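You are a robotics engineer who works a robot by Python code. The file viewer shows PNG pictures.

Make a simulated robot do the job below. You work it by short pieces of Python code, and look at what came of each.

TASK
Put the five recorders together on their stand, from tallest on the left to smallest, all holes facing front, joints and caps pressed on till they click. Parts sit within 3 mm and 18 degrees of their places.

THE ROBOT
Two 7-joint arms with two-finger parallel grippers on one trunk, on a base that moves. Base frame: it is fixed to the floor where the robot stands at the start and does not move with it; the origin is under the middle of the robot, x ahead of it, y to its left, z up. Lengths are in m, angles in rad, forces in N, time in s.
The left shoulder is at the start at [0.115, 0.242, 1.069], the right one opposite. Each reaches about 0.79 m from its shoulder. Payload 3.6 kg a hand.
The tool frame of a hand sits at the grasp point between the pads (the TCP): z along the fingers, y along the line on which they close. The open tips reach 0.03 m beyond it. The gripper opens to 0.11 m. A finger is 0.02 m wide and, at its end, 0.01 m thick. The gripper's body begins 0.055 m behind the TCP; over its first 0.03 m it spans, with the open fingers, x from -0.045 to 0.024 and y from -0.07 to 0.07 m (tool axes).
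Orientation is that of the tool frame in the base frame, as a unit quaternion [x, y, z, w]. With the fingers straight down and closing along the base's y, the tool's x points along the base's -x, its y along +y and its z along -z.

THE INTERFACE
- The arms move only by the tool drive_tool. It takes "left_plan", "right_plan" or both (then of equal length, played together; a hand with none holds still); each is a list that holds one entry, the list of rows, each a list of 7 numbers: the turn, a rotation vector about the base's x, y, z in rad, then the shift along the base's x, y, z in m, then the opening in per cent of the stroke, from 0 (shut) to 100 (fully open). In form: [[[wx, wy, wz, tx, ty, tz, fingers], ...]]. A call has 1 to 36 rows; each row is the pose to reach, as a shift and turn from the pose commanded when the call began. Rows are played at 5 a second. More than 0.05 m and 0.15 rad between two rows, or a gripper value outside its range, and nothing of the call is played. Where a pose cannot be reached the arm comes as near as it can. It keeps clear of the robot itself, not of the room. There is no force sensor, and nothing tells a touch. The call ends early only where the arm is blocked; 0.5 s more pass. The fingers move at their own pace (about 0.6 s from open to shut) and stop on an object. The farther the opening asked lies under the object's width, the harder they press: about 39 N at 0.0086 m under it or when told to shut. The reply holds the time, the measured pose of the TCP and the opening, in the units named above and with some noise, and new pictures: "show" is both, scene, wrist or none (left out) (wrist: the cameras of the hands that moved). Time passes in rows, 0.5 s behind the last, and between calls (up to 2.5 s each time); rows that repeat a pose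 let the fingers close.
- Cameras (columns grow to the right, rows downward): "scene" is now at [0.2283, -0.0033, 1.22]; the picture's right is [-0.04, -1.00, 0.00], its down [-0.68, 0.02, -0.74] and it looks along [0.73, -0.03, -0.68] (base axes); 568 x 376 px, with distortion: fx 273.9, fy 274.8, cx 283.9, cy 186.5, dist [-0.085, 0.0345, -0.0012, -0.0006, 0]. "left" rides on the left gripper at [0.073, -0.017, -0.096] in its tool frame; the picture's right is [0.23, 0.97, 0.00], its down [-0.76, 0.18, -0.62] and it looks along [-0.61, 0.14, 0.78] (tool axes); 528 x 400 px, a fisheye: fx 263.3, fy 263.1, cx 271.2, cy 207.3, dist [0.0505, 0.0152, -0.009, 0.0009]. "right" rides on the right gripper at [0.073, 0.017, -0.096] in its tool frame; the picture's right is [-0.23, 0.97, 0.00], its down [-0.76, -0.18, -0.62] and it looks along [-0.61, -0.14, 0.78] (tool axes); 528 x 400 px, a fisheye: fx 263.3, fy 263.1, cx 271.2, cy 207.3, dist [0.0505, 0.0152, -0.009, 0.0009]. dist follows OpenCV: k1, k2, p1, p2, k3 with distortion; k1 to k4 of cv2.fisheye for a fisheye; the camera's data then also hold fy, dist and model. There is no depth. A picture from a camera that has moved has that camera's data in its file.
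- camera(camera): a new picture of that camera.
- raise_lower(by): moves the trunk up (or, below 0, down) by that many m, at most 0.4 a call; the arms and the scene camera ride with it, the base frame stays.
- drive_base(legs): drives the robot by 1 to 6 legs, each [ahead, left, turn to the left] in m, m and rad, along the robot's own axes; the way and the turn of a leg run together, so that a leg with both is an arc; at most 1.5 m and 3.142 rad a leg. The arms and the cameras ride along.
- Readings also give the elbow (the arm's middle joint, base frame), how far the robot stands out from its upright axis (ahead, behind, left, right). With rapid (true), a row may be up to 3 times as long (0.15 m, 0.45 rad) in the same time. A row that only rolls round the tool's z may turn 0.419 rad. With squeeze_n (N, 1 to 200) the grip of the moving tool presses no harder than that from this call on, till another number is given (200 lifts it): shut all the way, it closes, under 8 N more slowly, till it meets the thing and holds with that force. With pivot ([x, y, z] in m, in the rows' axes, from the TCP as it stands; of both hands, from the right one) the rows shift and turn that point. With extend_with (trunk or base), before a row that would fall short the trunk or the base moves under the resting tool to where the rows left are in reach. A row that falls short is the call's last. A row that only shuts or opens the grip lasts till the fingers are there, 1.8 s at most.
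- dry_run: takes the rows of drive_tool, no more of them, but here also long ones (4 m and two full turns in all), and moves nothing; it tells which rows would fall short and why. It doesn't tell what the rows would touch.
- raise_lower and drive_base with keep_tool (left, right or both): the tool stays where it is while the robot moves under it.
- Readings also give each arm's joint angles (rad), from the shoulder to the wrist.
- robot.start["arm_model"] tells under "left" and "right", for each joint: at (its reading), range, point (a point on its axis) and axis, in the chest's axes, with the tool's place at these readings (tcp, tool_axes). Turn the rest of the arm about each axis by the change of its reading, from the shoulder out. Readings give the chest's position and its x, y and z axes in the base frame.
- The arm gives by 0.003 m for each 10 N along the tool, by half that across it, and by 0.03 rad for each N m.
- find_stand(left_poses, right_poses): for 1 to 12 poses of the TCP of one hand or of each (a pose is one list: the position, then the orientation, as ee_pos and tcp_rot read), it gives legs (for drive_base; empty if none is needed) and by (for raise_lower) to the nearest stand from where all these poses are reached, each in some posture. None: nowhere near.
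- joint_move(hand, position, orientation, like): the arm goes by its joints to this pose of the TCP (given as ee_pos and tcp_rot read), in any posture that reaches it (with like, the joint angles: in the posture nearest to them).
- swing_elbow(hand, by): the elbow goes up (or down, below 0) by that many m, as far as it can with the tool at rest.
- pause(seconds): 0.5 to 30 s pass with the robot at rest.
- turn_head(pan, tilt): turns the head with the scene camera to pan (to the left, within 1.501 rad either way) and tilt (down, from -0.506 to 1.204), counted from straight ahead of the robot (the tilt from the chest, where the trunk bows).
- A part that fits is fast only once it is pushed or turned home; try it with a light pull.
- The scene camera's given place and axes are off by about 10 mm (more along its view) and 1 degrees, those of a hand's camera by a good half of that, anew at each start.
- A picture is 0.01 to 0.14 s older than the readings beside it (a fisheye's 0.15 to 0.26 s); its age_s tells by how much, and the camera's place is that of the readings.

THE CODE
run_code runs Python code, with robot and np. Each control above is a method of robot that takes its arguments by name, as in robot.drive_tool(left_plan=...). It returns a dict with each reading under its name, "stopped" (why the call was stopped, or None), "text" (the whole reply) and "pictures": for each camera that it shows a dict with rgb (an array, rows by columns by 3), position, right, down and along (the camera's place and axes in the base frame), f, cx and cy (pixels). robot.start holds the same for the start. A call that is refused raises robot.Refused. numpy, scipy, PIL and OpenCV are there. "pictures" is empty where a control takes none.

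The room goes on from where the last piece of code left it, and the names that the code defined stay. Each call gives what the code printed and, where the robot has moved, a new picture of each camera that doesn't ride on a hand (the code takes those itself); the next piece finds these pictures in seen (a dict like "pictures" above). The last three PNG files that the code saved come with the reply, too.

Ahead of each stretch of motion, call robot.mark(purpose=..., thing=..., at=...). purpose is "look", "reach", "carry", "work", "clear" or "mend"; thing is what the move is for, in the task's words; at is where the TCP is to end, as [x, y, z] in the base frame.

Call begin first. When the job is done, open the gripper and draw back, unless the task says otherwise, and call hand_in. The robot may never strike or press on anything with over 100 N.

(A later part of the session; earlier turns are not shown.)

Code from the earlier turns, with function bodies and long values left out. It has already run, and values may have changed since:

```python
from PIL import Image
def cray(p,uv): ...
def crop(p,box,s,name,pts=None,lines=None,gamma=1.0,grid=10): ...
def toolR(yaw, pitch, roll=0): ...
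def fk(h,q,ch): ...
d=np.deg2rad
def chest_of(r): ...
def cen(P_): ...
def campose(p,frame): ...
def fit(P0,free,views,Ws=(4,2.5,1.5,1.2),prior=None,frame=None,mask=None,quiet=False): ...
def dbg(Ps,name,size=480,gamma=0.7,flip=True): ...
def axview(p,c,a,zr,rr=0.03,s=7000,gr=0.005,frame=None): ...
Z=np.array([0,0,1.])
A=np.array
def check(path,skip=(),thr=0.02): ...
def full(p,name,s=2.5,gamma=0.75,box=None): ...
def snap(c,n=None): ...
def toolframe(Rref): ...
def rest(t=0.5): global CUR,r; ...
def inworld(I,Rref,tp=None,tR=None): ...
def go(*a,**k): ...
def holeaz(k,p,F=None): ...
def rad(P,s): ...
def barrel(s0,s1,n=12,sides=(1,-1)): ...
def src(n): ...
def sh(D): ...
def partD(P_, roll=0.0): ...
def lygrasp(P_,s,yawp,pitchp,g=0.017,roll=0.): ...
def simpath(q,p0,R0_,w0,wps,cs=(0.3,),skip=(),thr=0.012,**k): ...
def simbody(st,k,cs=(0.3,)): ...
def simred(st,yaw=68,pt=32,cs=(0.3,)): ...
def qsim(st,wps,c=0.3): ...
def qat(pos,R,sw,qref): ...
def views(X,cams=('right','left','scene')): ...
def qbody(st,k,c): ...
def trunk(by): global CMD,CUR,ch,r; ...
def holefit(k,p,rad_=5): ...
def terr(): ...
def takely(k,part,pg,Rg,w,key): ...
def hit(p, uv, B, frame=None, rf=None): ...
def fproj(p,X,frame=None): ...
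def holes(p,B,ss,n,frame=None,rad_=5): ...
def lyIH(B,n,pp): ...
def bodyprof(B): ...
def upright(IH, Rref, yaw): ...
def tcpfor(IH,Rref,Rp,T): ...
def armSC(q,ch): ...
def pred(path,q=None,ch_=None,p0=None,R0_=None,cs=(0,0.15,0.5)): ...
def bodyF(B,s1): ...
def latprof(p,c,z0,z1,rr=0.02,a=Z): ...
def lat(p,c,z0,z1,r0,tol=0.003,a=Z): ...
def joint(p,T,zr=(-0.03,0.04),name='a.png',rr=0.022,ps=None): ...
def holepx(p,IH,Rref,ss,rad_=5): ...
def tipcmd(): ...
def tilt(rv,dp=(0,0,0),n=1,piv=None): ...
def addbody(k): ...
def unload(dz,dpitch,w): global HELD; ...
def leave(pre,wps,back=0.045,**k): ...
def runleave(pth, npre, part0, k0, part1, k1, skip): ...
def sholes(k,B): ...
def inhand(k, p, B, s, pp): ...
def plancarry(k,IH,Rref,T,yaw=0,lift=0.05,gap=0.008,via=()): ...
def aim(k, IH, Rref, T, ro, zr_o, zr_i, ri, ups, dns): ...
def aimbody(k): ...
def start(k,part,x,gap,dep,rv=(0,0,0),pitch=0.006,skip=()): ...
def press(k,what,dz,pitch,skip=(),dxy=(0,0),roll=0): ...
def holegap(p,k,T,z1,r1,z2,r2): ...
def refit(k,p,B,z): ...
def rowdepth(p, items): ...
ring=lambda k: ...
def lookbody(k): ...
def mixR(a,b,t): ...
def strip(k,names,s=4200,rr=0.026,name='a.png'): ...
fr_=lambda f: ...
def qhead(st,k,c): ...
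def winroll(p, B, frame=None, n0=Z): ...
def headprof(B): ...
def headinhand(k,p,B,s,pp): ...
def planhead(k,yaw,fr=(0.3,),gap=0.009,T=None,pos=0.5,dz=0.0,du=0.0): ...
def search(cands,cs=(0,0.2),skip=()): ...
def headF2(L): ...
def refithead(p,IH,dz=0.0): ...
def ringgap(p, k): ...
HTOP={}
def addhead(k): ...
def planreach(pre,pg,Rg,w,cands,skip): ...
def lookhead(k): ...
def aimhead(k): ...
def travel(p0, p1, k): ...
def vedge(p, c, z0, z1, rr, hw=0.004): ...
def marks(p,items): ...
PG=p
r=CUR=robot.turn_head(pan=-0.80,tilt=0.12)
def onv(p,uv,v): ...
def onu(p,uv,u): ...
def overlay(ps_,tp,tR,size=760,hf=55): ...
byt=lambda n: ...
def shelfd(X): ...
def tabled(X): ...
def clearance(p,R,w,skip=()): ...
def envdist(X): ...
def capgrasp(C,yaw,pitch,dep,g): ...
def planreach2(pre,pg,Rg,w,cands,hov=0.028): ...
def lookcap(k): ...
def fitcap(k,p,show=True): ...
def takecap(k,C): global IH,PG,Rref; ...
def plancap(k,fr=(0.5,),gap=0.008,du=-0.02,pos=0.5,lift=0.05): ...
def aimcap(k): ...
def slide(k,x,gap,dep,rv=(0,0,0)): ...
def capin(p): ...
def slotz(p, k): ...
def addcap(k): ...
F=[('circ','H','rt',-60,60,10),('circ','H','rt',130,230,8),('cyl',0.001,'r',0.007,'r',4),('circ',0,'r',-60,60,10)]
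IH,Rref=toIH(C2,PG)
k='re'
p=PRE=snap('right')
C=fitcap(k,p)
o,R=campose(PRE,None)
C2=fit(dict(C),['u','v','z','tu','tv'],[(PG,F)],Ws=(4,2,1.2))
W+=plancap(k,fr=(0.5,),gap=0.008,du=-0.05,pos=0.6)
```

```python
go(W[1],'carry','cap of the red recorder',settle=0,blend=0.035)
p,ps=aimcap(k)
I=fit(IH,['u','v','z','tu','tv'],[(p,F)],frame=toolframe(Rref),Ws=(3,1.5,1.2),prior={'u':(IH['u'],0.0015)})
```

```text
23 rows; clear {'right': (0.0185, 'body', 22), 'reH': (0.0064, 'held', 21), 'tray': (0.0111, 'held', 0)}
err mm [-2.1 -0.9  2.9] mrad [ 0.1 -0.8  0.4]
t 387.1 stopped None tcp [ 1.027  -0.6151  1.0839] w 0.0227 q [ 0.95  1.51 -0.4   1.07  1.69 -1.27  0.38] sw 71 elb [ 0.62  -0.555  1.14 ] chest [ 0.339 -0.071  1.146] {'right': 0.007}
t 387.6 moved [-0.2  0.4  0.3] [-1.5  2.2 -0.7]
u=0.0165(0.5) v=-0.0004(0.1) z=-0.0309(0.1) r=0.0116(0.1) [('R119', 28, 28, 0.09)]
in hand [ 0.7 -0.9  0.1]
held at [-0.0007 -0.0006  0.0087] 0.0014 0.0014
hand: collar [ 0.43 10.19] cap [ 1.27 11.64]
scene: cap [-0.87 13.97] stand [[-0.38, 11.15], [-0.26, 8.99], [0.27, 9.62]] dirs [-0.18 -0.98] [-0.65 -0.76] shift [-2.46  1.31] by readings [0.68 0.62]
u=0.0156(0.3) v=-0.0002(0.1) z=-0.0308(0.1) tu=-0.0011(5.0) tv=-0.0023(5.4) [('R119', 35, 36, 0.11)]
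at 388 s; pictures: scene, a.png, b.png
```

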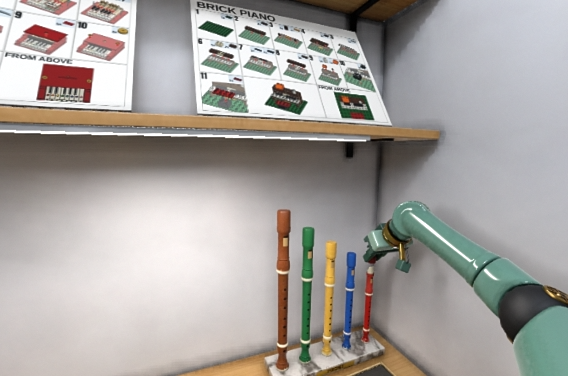

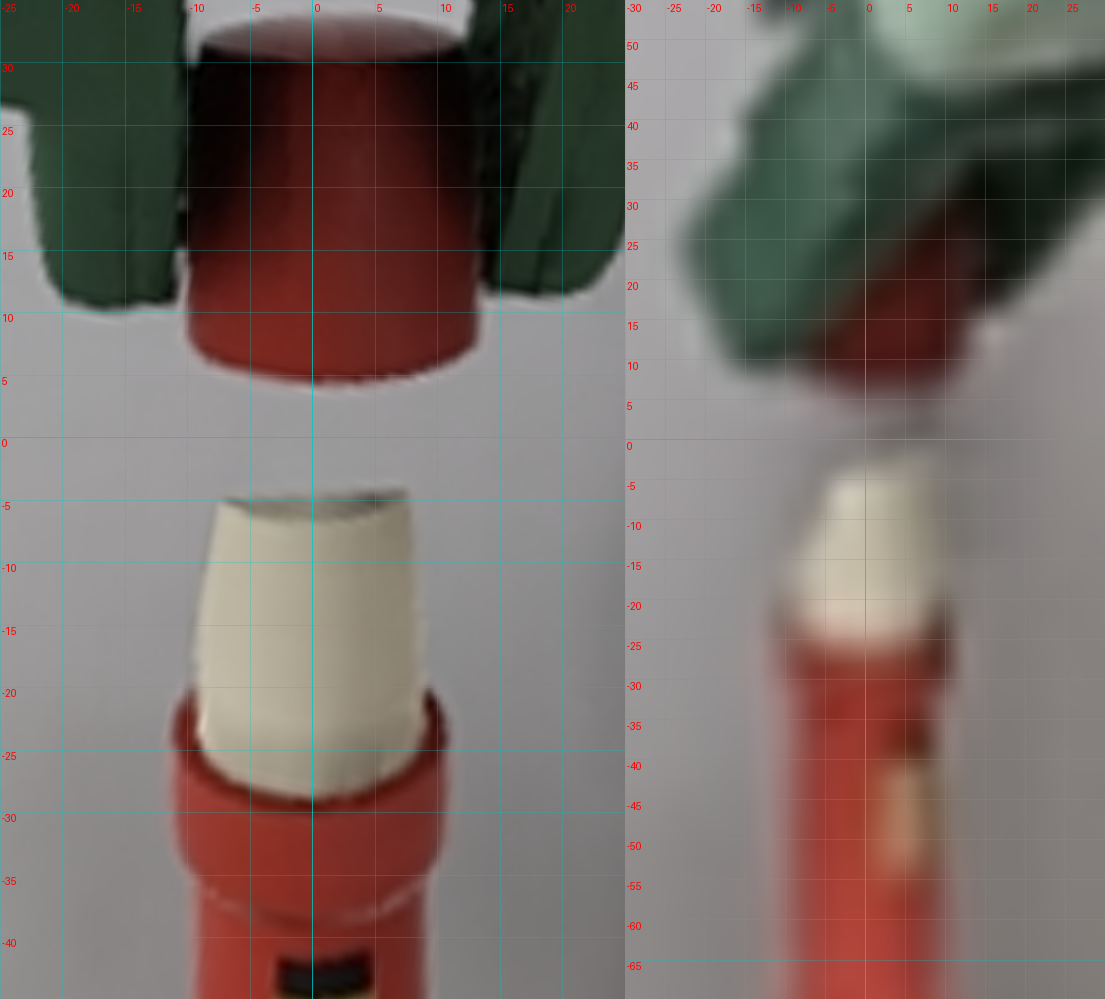

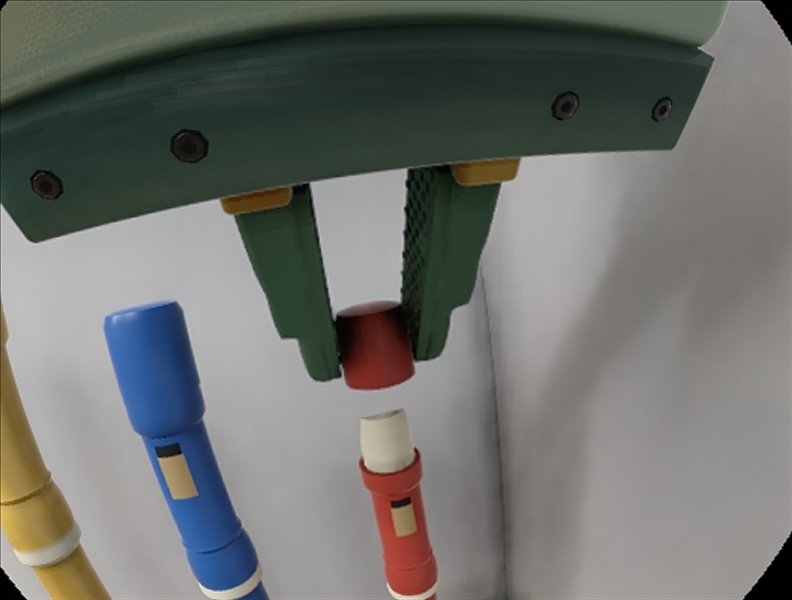

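```python
IH['v']=-0.0003;IH['r']=0.0115
E0=terr();p=slide(k,(0.0005,0.0016),0.0092,0.0105);joint(p,HTOP[k],zr=(-0.045,0.02),ps=snap('scene',10))
Wd=inworld(IH,Rref);print(np.round(cen(Wd)-HTOP[k],4),Wd['tu'],Wd['tv']);capin(p)
```

```text
6 rows; clear {'right': (0.0196, 'body', 0)}
err mm [ 0.1 -0.4  3.7] mrad [-3.2  1.7 -1. ]
t 389.1 stopped None tcp [ 1.0297 -0.6129  1.065 ] w 0.0227 q [ 0.88  1.54 -0.43  1.09  1.71 -1.17  0.38] sw 76 elb [ 0.614 -0.551  1.144] chest [ 0.339 -0.071  1.146] {'right': 0.01}
t 389.6 moved [-0.  -0.1  0.2] [ 1.8 -0.4  0.8]
give [2.4 0.1 0.7]
[ 0.0021  0.0002 -0.0103] 0.0013885749813810399 0.0013950487456629783
in hand [ 0.  -0.   0.2]
at 390 s; pictures: scene, a.png
```

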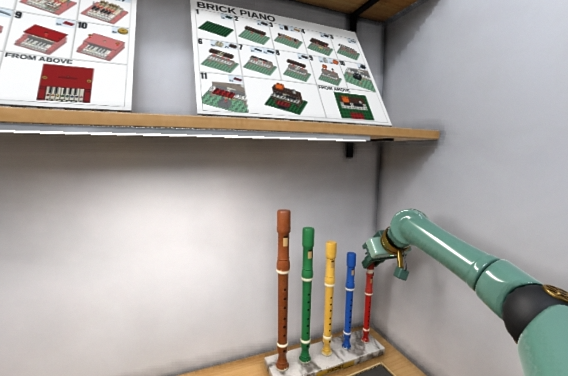

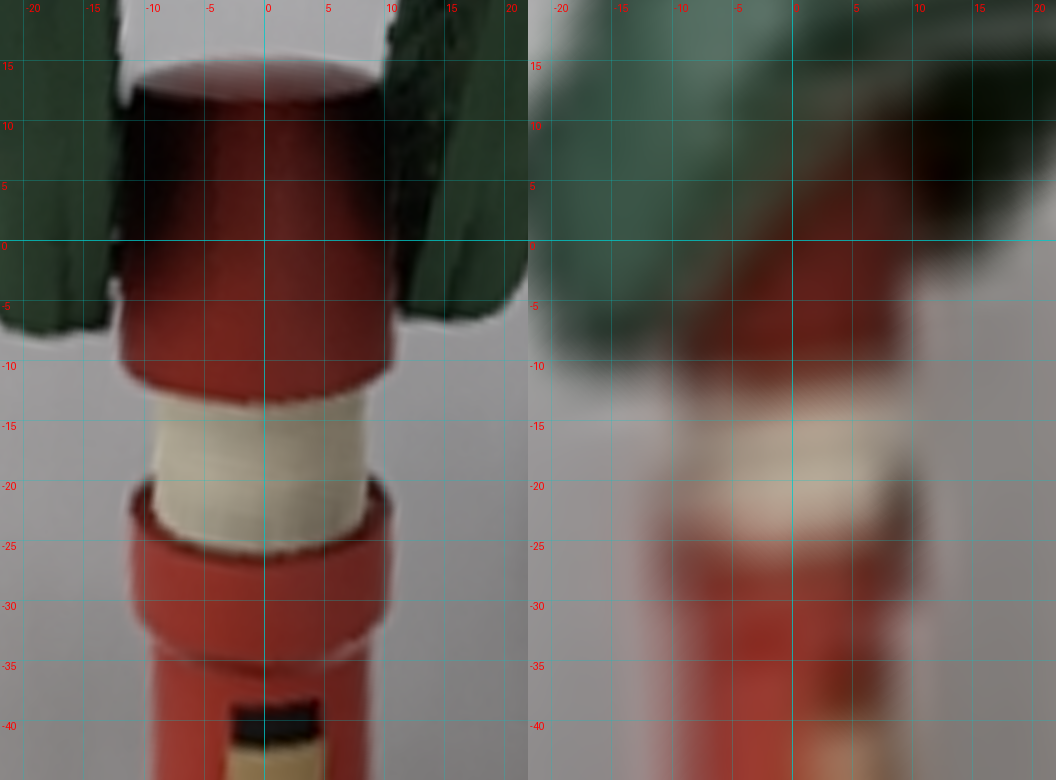

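```python
E0=terr();p=press(k,'cap',0.0113+0.007,0.009,skip=(k+'H',),dxy=(-0.0005,-0.0003));capin(p);joint(p,HTOP[k],zr=(-0.05,0.01),ps=snap('scene',10));print(slotz(p,k));full(p,'b.png',1.8)
```

```text
8 rows; clear {'right': (0.0198, 'body', 7), 'blH': (0.0186, 'body', 7)}
err mm [-2.9 -1.2 10.1] mrad [ -3.7 -13.6  -2.9]
t 391.7 stopped None tcp [ 1.0265 -0.614   1.0532] w 0.0227 q [ 0.82  1.57 -0.47  1.1   1.73 -1.08  0.36] sw 82 elb [ 0.609 -0.557  1.145] chest [ 0.339 -0.071  1.148] {'right': 0.01}
t 392.2 moved [-0.3  0.4  0.1] [-1.8  0.4 -0.8]
give [-3.3 -0.2  6.3] tilt -0.0042 0.0055
in hand [ 0.  -0.   0.1]
15.32
at 392 s; pictures: scene, a.png, b.png
```

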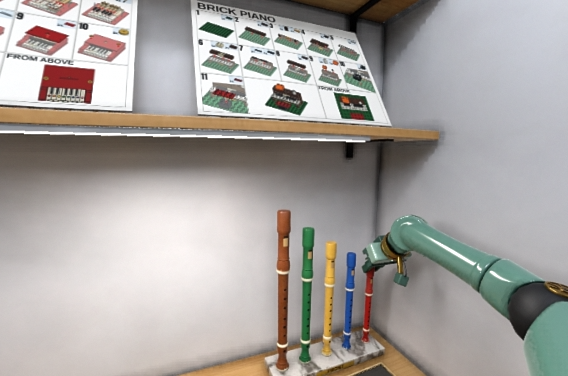

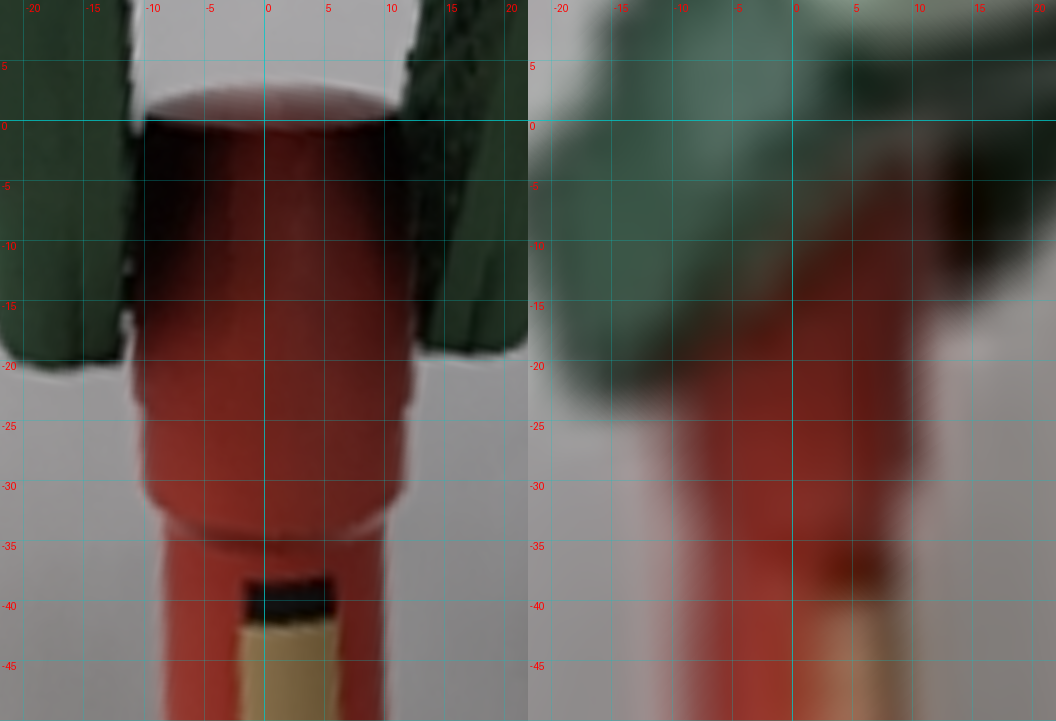

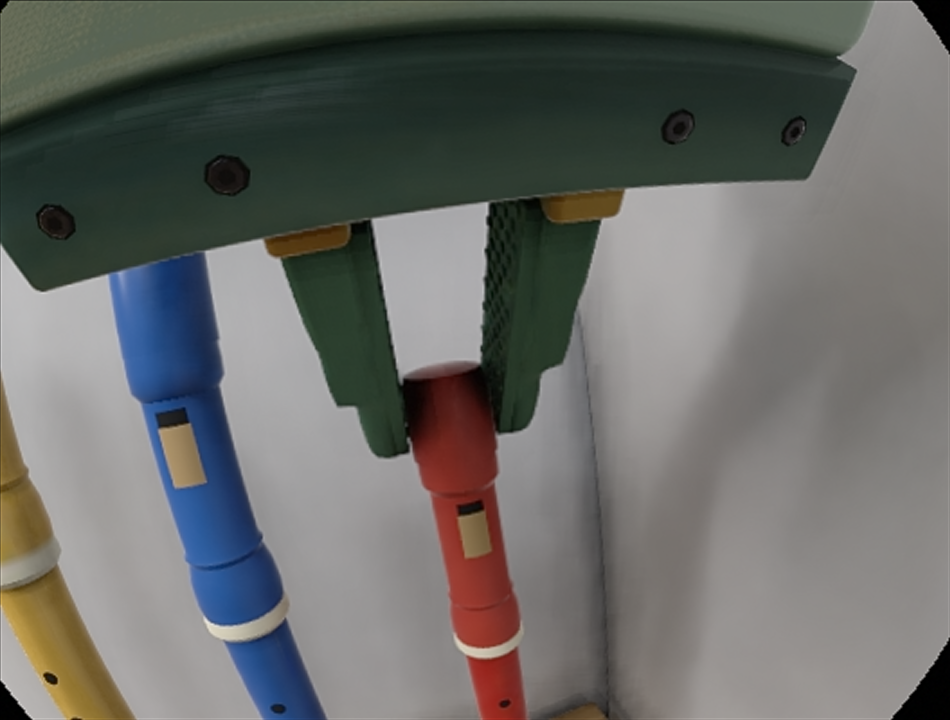

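```python
addcap(k)
pre=unload(0.0062,0.009,2*0.0115+0.013)
P_=[]
for tgt,pt_ in [((0.86,-0.52,1.06),45),((0.86,-0.50,1.05),50),((0.88,-0.50,1.08),52)]:
    Rt=toolR(d(-4),d(pt_))
    pth=leave(pre,[(A(tgt),Rt,0.10)],back=0.055,blend=0.03);print(tgt,len(pth),check(pth,skip=(),thr=0.03));pred(pth,cs=(0,0.2));go([],extra=pth,dry=True,skip=(k+'H',));P_.append(pth)
print([round(x[2],3) for x in P_[0]])
```

```text
(0.86, -0.52, 1.06) 9 {'right': (0.0198, 'body', 0), 'reH': (-0.0061, 'fing', 0), 'blH': (0.0201, 'fing', 1)}
  c 0 [ 0.87  2.32 -1.02  2.07  1.63 -0.54  0.83] sw 122 maxerr 0.0000 minmarg 0.25 q6 [-1.12 -0.54] {}
  c 0.2 [ 0.93  2.29 -1.03  2.07  1.63 -0.6   0.84] sw 119 maxerr 0.0000 minmarg 0.27 q6 [-1.12 -0.6 ] {}
9 rows; clear {'right': (0.0198, 'body', 0)}
every row is in reach
(0.86, -0.5, 1.05) 10 {'right': (0.0198, 'body', 0), 'reH': (-0.0061, 'fing', 0), 'blH': (0.0201, 'fing', 1)}
  c 0 [ 0.96  2.28 -1.08  2.17  1.25 -0.56  1.17] sw 119 maxerr 0.0000 minmarg 0.29 q6 [-1.12 -0.51] {}
  c 0.2 [ 1.    2.26 -1.09  2.17  1.27 -0.59  1.15] sw 117 maxerr 0.0000 minmarg 0.30 q6 [-1.12 -0.54] {}
10 rows; clear {'right': (0.0198, 'body', 0)}
every row is in reach
(0.88, -0.5, 1.08) 9 {'right': (0.0198, 'body', 0), 'reH': (-0.0061, 'fing', 0), 'blH': (0.0201, 'fing', 1)}
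  c 0 [ 0.91  2.27 -0.97  2.11  1.36 -0.56  1.1 ] sw 118 maxerr 0.0000 minmarg 0.29 q6 [-1.12 -0.53] {}
  c 0.2 [ 0.96  2.25 -0.98  2.11  1.38 -0.61  1.09] sw 115 maxerr 0.0000 minmarg 0.32 q6 [-1.12 -0.57] {}
9 rows; clear {'right': (0.0198, 'body', 0)}
every row is in reach
[0.011, 0.036, 0.036, 0.036, 0.048, 0.066, 0.083, 0.095, 0.1]
at 392 s; pictures: scene
```

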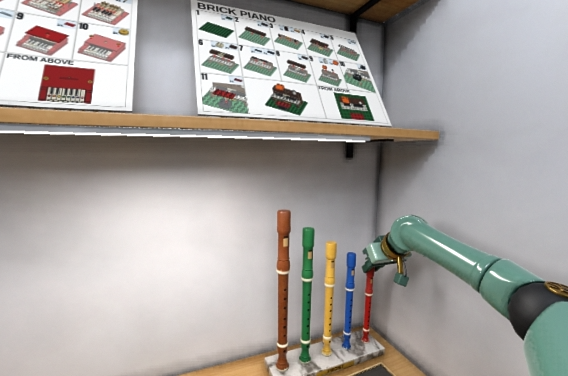

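```python
P_=[]
for tgt,yw,pt_ in [((0.88,-0.47,0.97),-4,50),((0.88,-0.45,1.0),-8,45),((0.90,-0.50,0.96),-6,50),((0.89,-0.48,1.12),-6,55),((0.88,-0.5,0.93),-6,50)]:
    Rt=toolR(d(yw),d(pt_))
    pth=leave(pre,[(A(tgt),Rt,0.10)],back=0.055,blend=0.03);print(tgt,len(pth),check(pth[3:],skip=(),thr=0.03));qs=pred(pth,cs=(0,0.2));P_.append(pth)
    print('   elbow',np.round(fk('right',qs[0],chest_of(CUR))[2][3],3))
```

```text
(0.88, -0.47, 0.97) 10 {'right': (0.0249, 'body', 0), 'reH': (0.02, 'fing', 0), 'blH': (0.0297, 'fing', 0)}
  c 0 [ 1.03  2.04 -1.25  2.17  0.83 -0.7   1.54] sw 115 maxerr 0.0000 minmarg 0.34 q6 [-1.12 -0.51] {'right': 0.048}
  c 0.2 [ 1.04  2.03 -1.26  2.17  0.84 -0.7   1.53] sw 115 maxerr 0.0000 minmarg 0.34 q6 [-1.12 -0.53] {'right': 0.048}
   elbow [ 0.5   -0.582  1.227]
(0.88, -0.45, 1.0) 10 {'right': (0.0253, 'body', 0), 'reH': (0.0206, 'fing', 0), 'blH': (0.0298, 'fing', 0)}
  c 0 [ 0.8   2.07 -0.93  2.2   1.14 -0.84  1.55] sw 117 maxerr 0.0000 minmarg 0.32 q6 [-1.12 -0.63] {}
  c 0.2 [ 0.85  2.06 -0.96  2.2   1.15 -0.87  1.53] sw 115 maxerr 0.0000 minmarg 0.32 q6 [-1.12 -0.65] {}
   elbow [ 0.516 -0.568  1.26 ]
(0.9, -0.5, 0.96) 10 {'right': (0.0238, 'body', 0), 'reH': (0.0166, 'fing', 0), 'blH': (0.0285, 'fing', 0)}
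  c 0 [ 1.01  2.   -1.26  2.04  0.84 -0.63  1.49] sw 116 maxerr 0.0000 minmarg 0.47 q6 [-1.12 -0.49] {'right': 0.048}
  c 0.2 [ 1.02  2.   -1.27  2.04  0.84 -0.63  1.48] sw 116 maxerr 0.0000 minmarg 0.47 q6 [-1.12 -0.51] {'right': 0.048}
   elbow [ 0.511 -0.582  1.221]
(0.89, -0.48, 1.12) 10 {'right': (0.024, 'body', 0), 'reH': (0.0171, 'fing', 0), 'blH': (0.0286, 'fing', 0)}
  c 0 [ 0.87  2.28 -0.81  2.12  1.38 -0.68  1.23] sw 116 maxerr 0.0000 minmarg 0.29 q6 [-1.12 -0.61] {}
  c 0.2 [ 0.94  2.23 -0.83  2.12  1.4  -0.75  1.21] sw 112 maxerr 0.0000 minmarg 0.33 q6 [-1.12 -0.65] {}
   elbow [ 0.464 -0.554  1.301]
(0.88, -0.5, 0.93) 10 {'right': (0.0249, 'body', 0), 'reH': (0.0206, 'fing', 0)}
  c 0 [ 1.14  1.99 -1.46  2.09  0.66 -0.63  1.6 ] sw 117 maxerr 0.0000 minmarg 0.43 q6 [-1.12 -0.47] {'right': 0.043}
  c 0.2 [ 1.13  1.99 -1.46  2.09  0.66 -0.63  1.61] sw 117 maxerr 0.0000 minmarg 0.43 q6 [-1.12 -0.48] {'right': 0.043}
   elbow [ 0.502 -0.587  1.206]
at 392 s; pictures: none, as the robot has not moved
```

```python
pth=leave(pre,[(A((0.86,-0.525,1.06)),pre[-1][1],0.10)],back=0.055,blend=0.03);print(check(pth[3:],thr=0.03));pred(pth,cs=(0,0.2))
go([],'clear','cap of the red recorder',extra=pth,skip=(k+'H',))
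rest();p=PF=snap('right');ps=PSF=snap('scene',16);full(p,'b.png',2.0)
crop(ps,(250,190,410,376),6,'a.png',grid=0,gamma=0.8);print(CUR['right_width'])
```

```text
{'right': (0.0245, 'body', 0), 'reH': (0.0196, 'fing', 0), 'blH': (0.0297, 'fing', 0)}
  c 0 [ 0.85  2.32 -1.01  2.07  1.6  -0.55  0.9 ] sw 123 maxerr 0.0000 minmarg 0.24 q6 [-1.12 -0.55] {}
  c 0.2 [ 0.92  2.3  -1.03  2.07  1.6  -0.61  0.9 ] sw 119 maxerr 0.0000 minmarg 0.27 q6 [-1.12 -0.6 ] {}
9 rows; clear {'right': (0.0198, 'body', 0)}
err mm [-2.2 -0.3  4.4] mrad [-6.4  0.5 -4.5]
t 394.6 stopped None tcp [ 0.8578 -0.5253  1.0644] w 0.0999 q [ 0.82  2.34 -1.01  2.08  1.56 -0.51  0.94] sw 125 elb [ 0.459 -0.548  1.31 ] chest [ 0.34  -0.07   1.144] {'right': 0.083}
t 395.1 moved [-0.2  0.4 -0.5] [4.  1.1 1.6]
0.0999
at 395 s; pictures: scene, b.png, a.png
```

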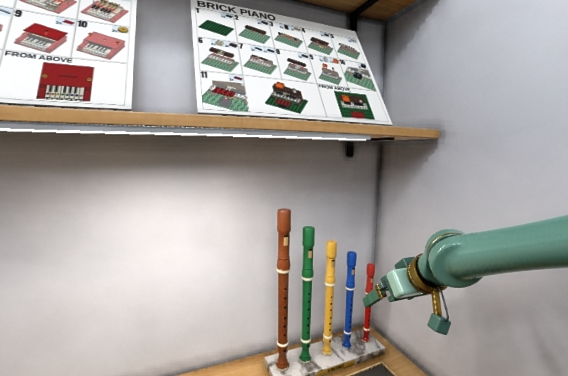

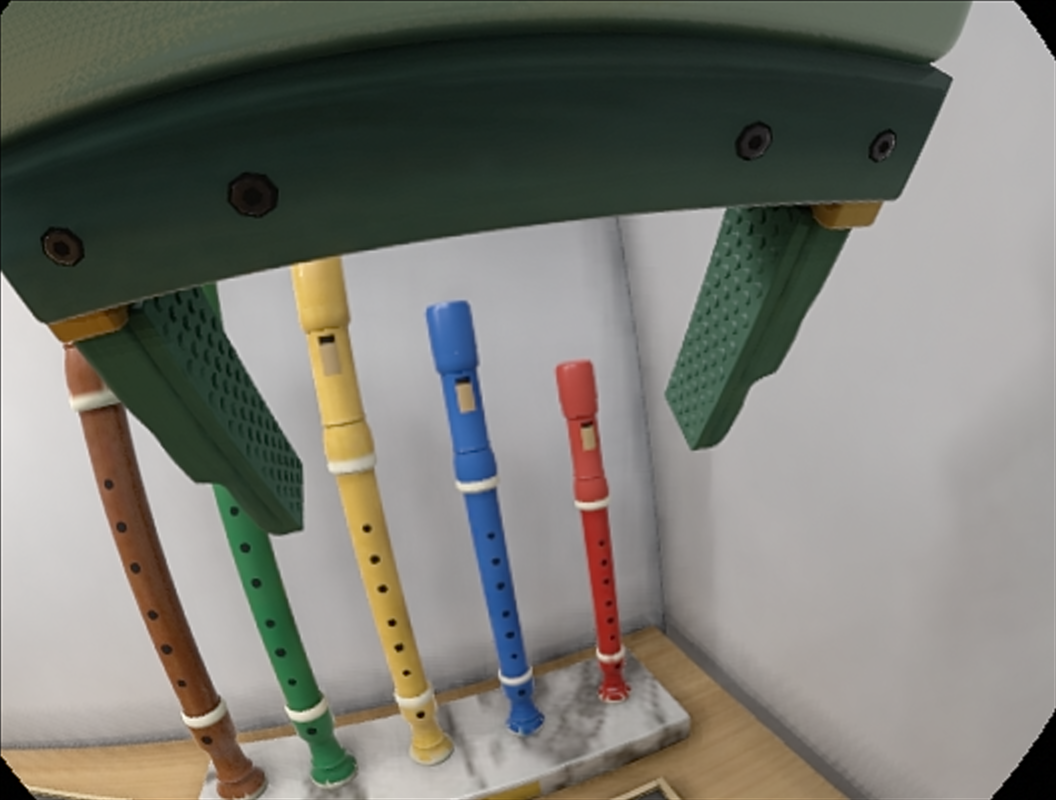

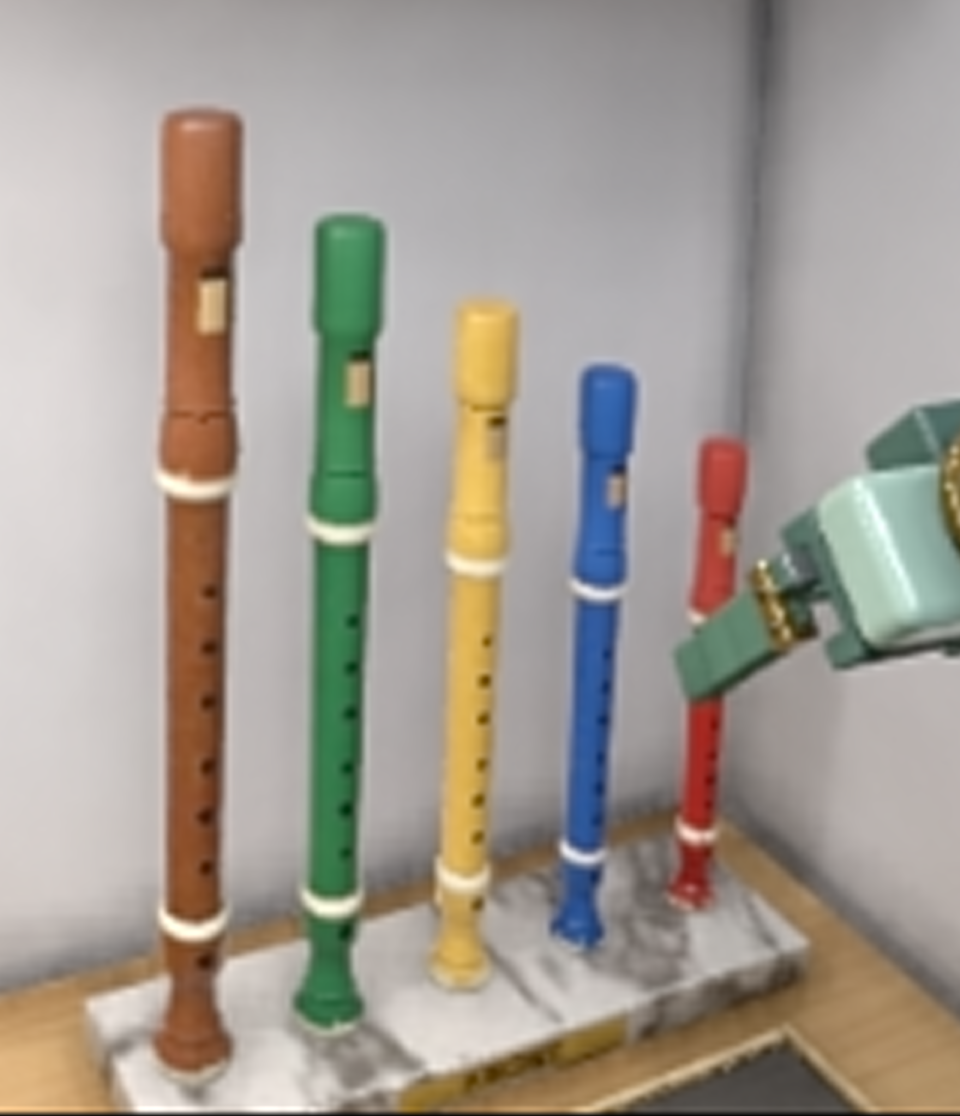

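```python
o,R=campose(PF,None);ims=[]
for kk in ['br','gr','ye','bl','re']:
    T=A([HTOP[kk][0],HTOP[kk][1],0.80]);ims.append(np.array(axview(PF,T,Z,(-0.02,0.33),rr=0.025,s=3400,gr=0.05)))
Image.fromarray(np.hstack(ims)).save('a.png')
# azimuth of holes: read from the hand picture (pixels in b.png, scale 2, turned 180 deg)
HP={'br':[(108,484),(121,527),(135,568),(152,615),(167,650),(182,684),(206,740)],'gr':[(245,548),(257,583),(270,623),(280,653),(291,682),(312,731)],'ye':[(367,528),(374,559),(382,589),(392,623),(399,648),(407,673),(421,715)],'bl':[(491,536),(496,562),(501,585),(506,614),(510,635),(514,656),(521,692)],'re':[(601,543),(604,563),(606,582),(608,603),(610,620),(612,637),(614,669)]}
for kk,L in HP.items():
    az=[]
    for px in L:
        uv=A([527.25,399.25])-A(px)/2.0+0.0;dv=R@cray(PF,np.atleast_2d(uv))[0];dv/=np.linalg.norm(dv)
        c=A(HTOP[kk][:2]);s=(c-o[:2])@dv[:2]/(dv[:2]@dv[:2]);z=o[2]+s*dv[2]
        a=lat(PF,A([c[0],c[1],z]),-0.003,0.003,{'br':0.0125,'gr':0.0115,'ye':0.0105,'bl':0.0095,'re':0.008}[kk],0.004)
        n=A(a[2][:2]);off=(o[:2]+s*dv[:2]-c)@n-a[0];view=np.degrees(np.arctan2(*(o[:2]-c)[::-1]))%360
        az.append(round(view+np.degrees(np.arcsin(np.clip(off/a[1],-1,1)))))
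    print(kk,az)
```

```text
br [179, 179, 180, 178, 181, 181, 168]
gr [181, 184, 182, 179, 178, 184]
ye [182, 180, 180, 182, 181, 185, 181]
bl [183, 184, 185, 185, 184, 182, 181]
re [174, 177, 178, 178, 178, 181, 178]
at 395 s; pictures: a.png
```

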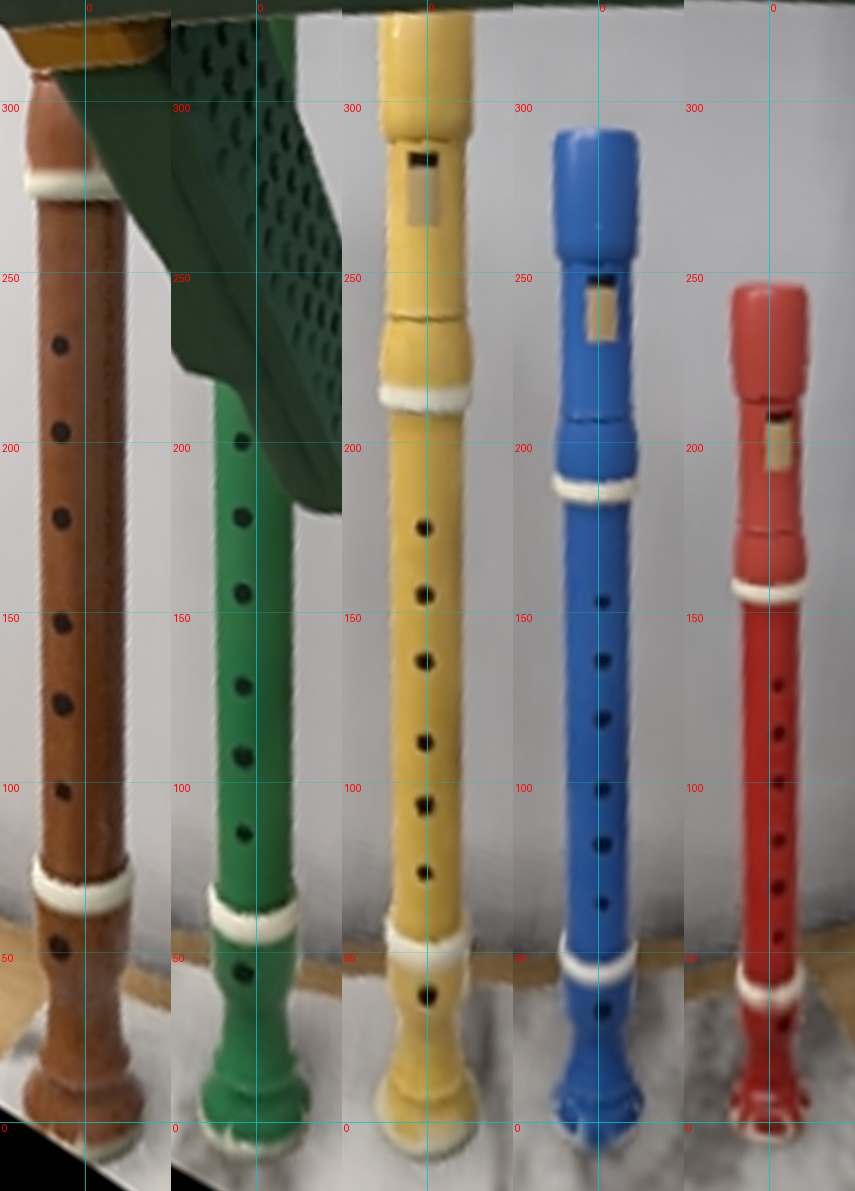

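Request:
hand_in()

```text
Handed in.
```

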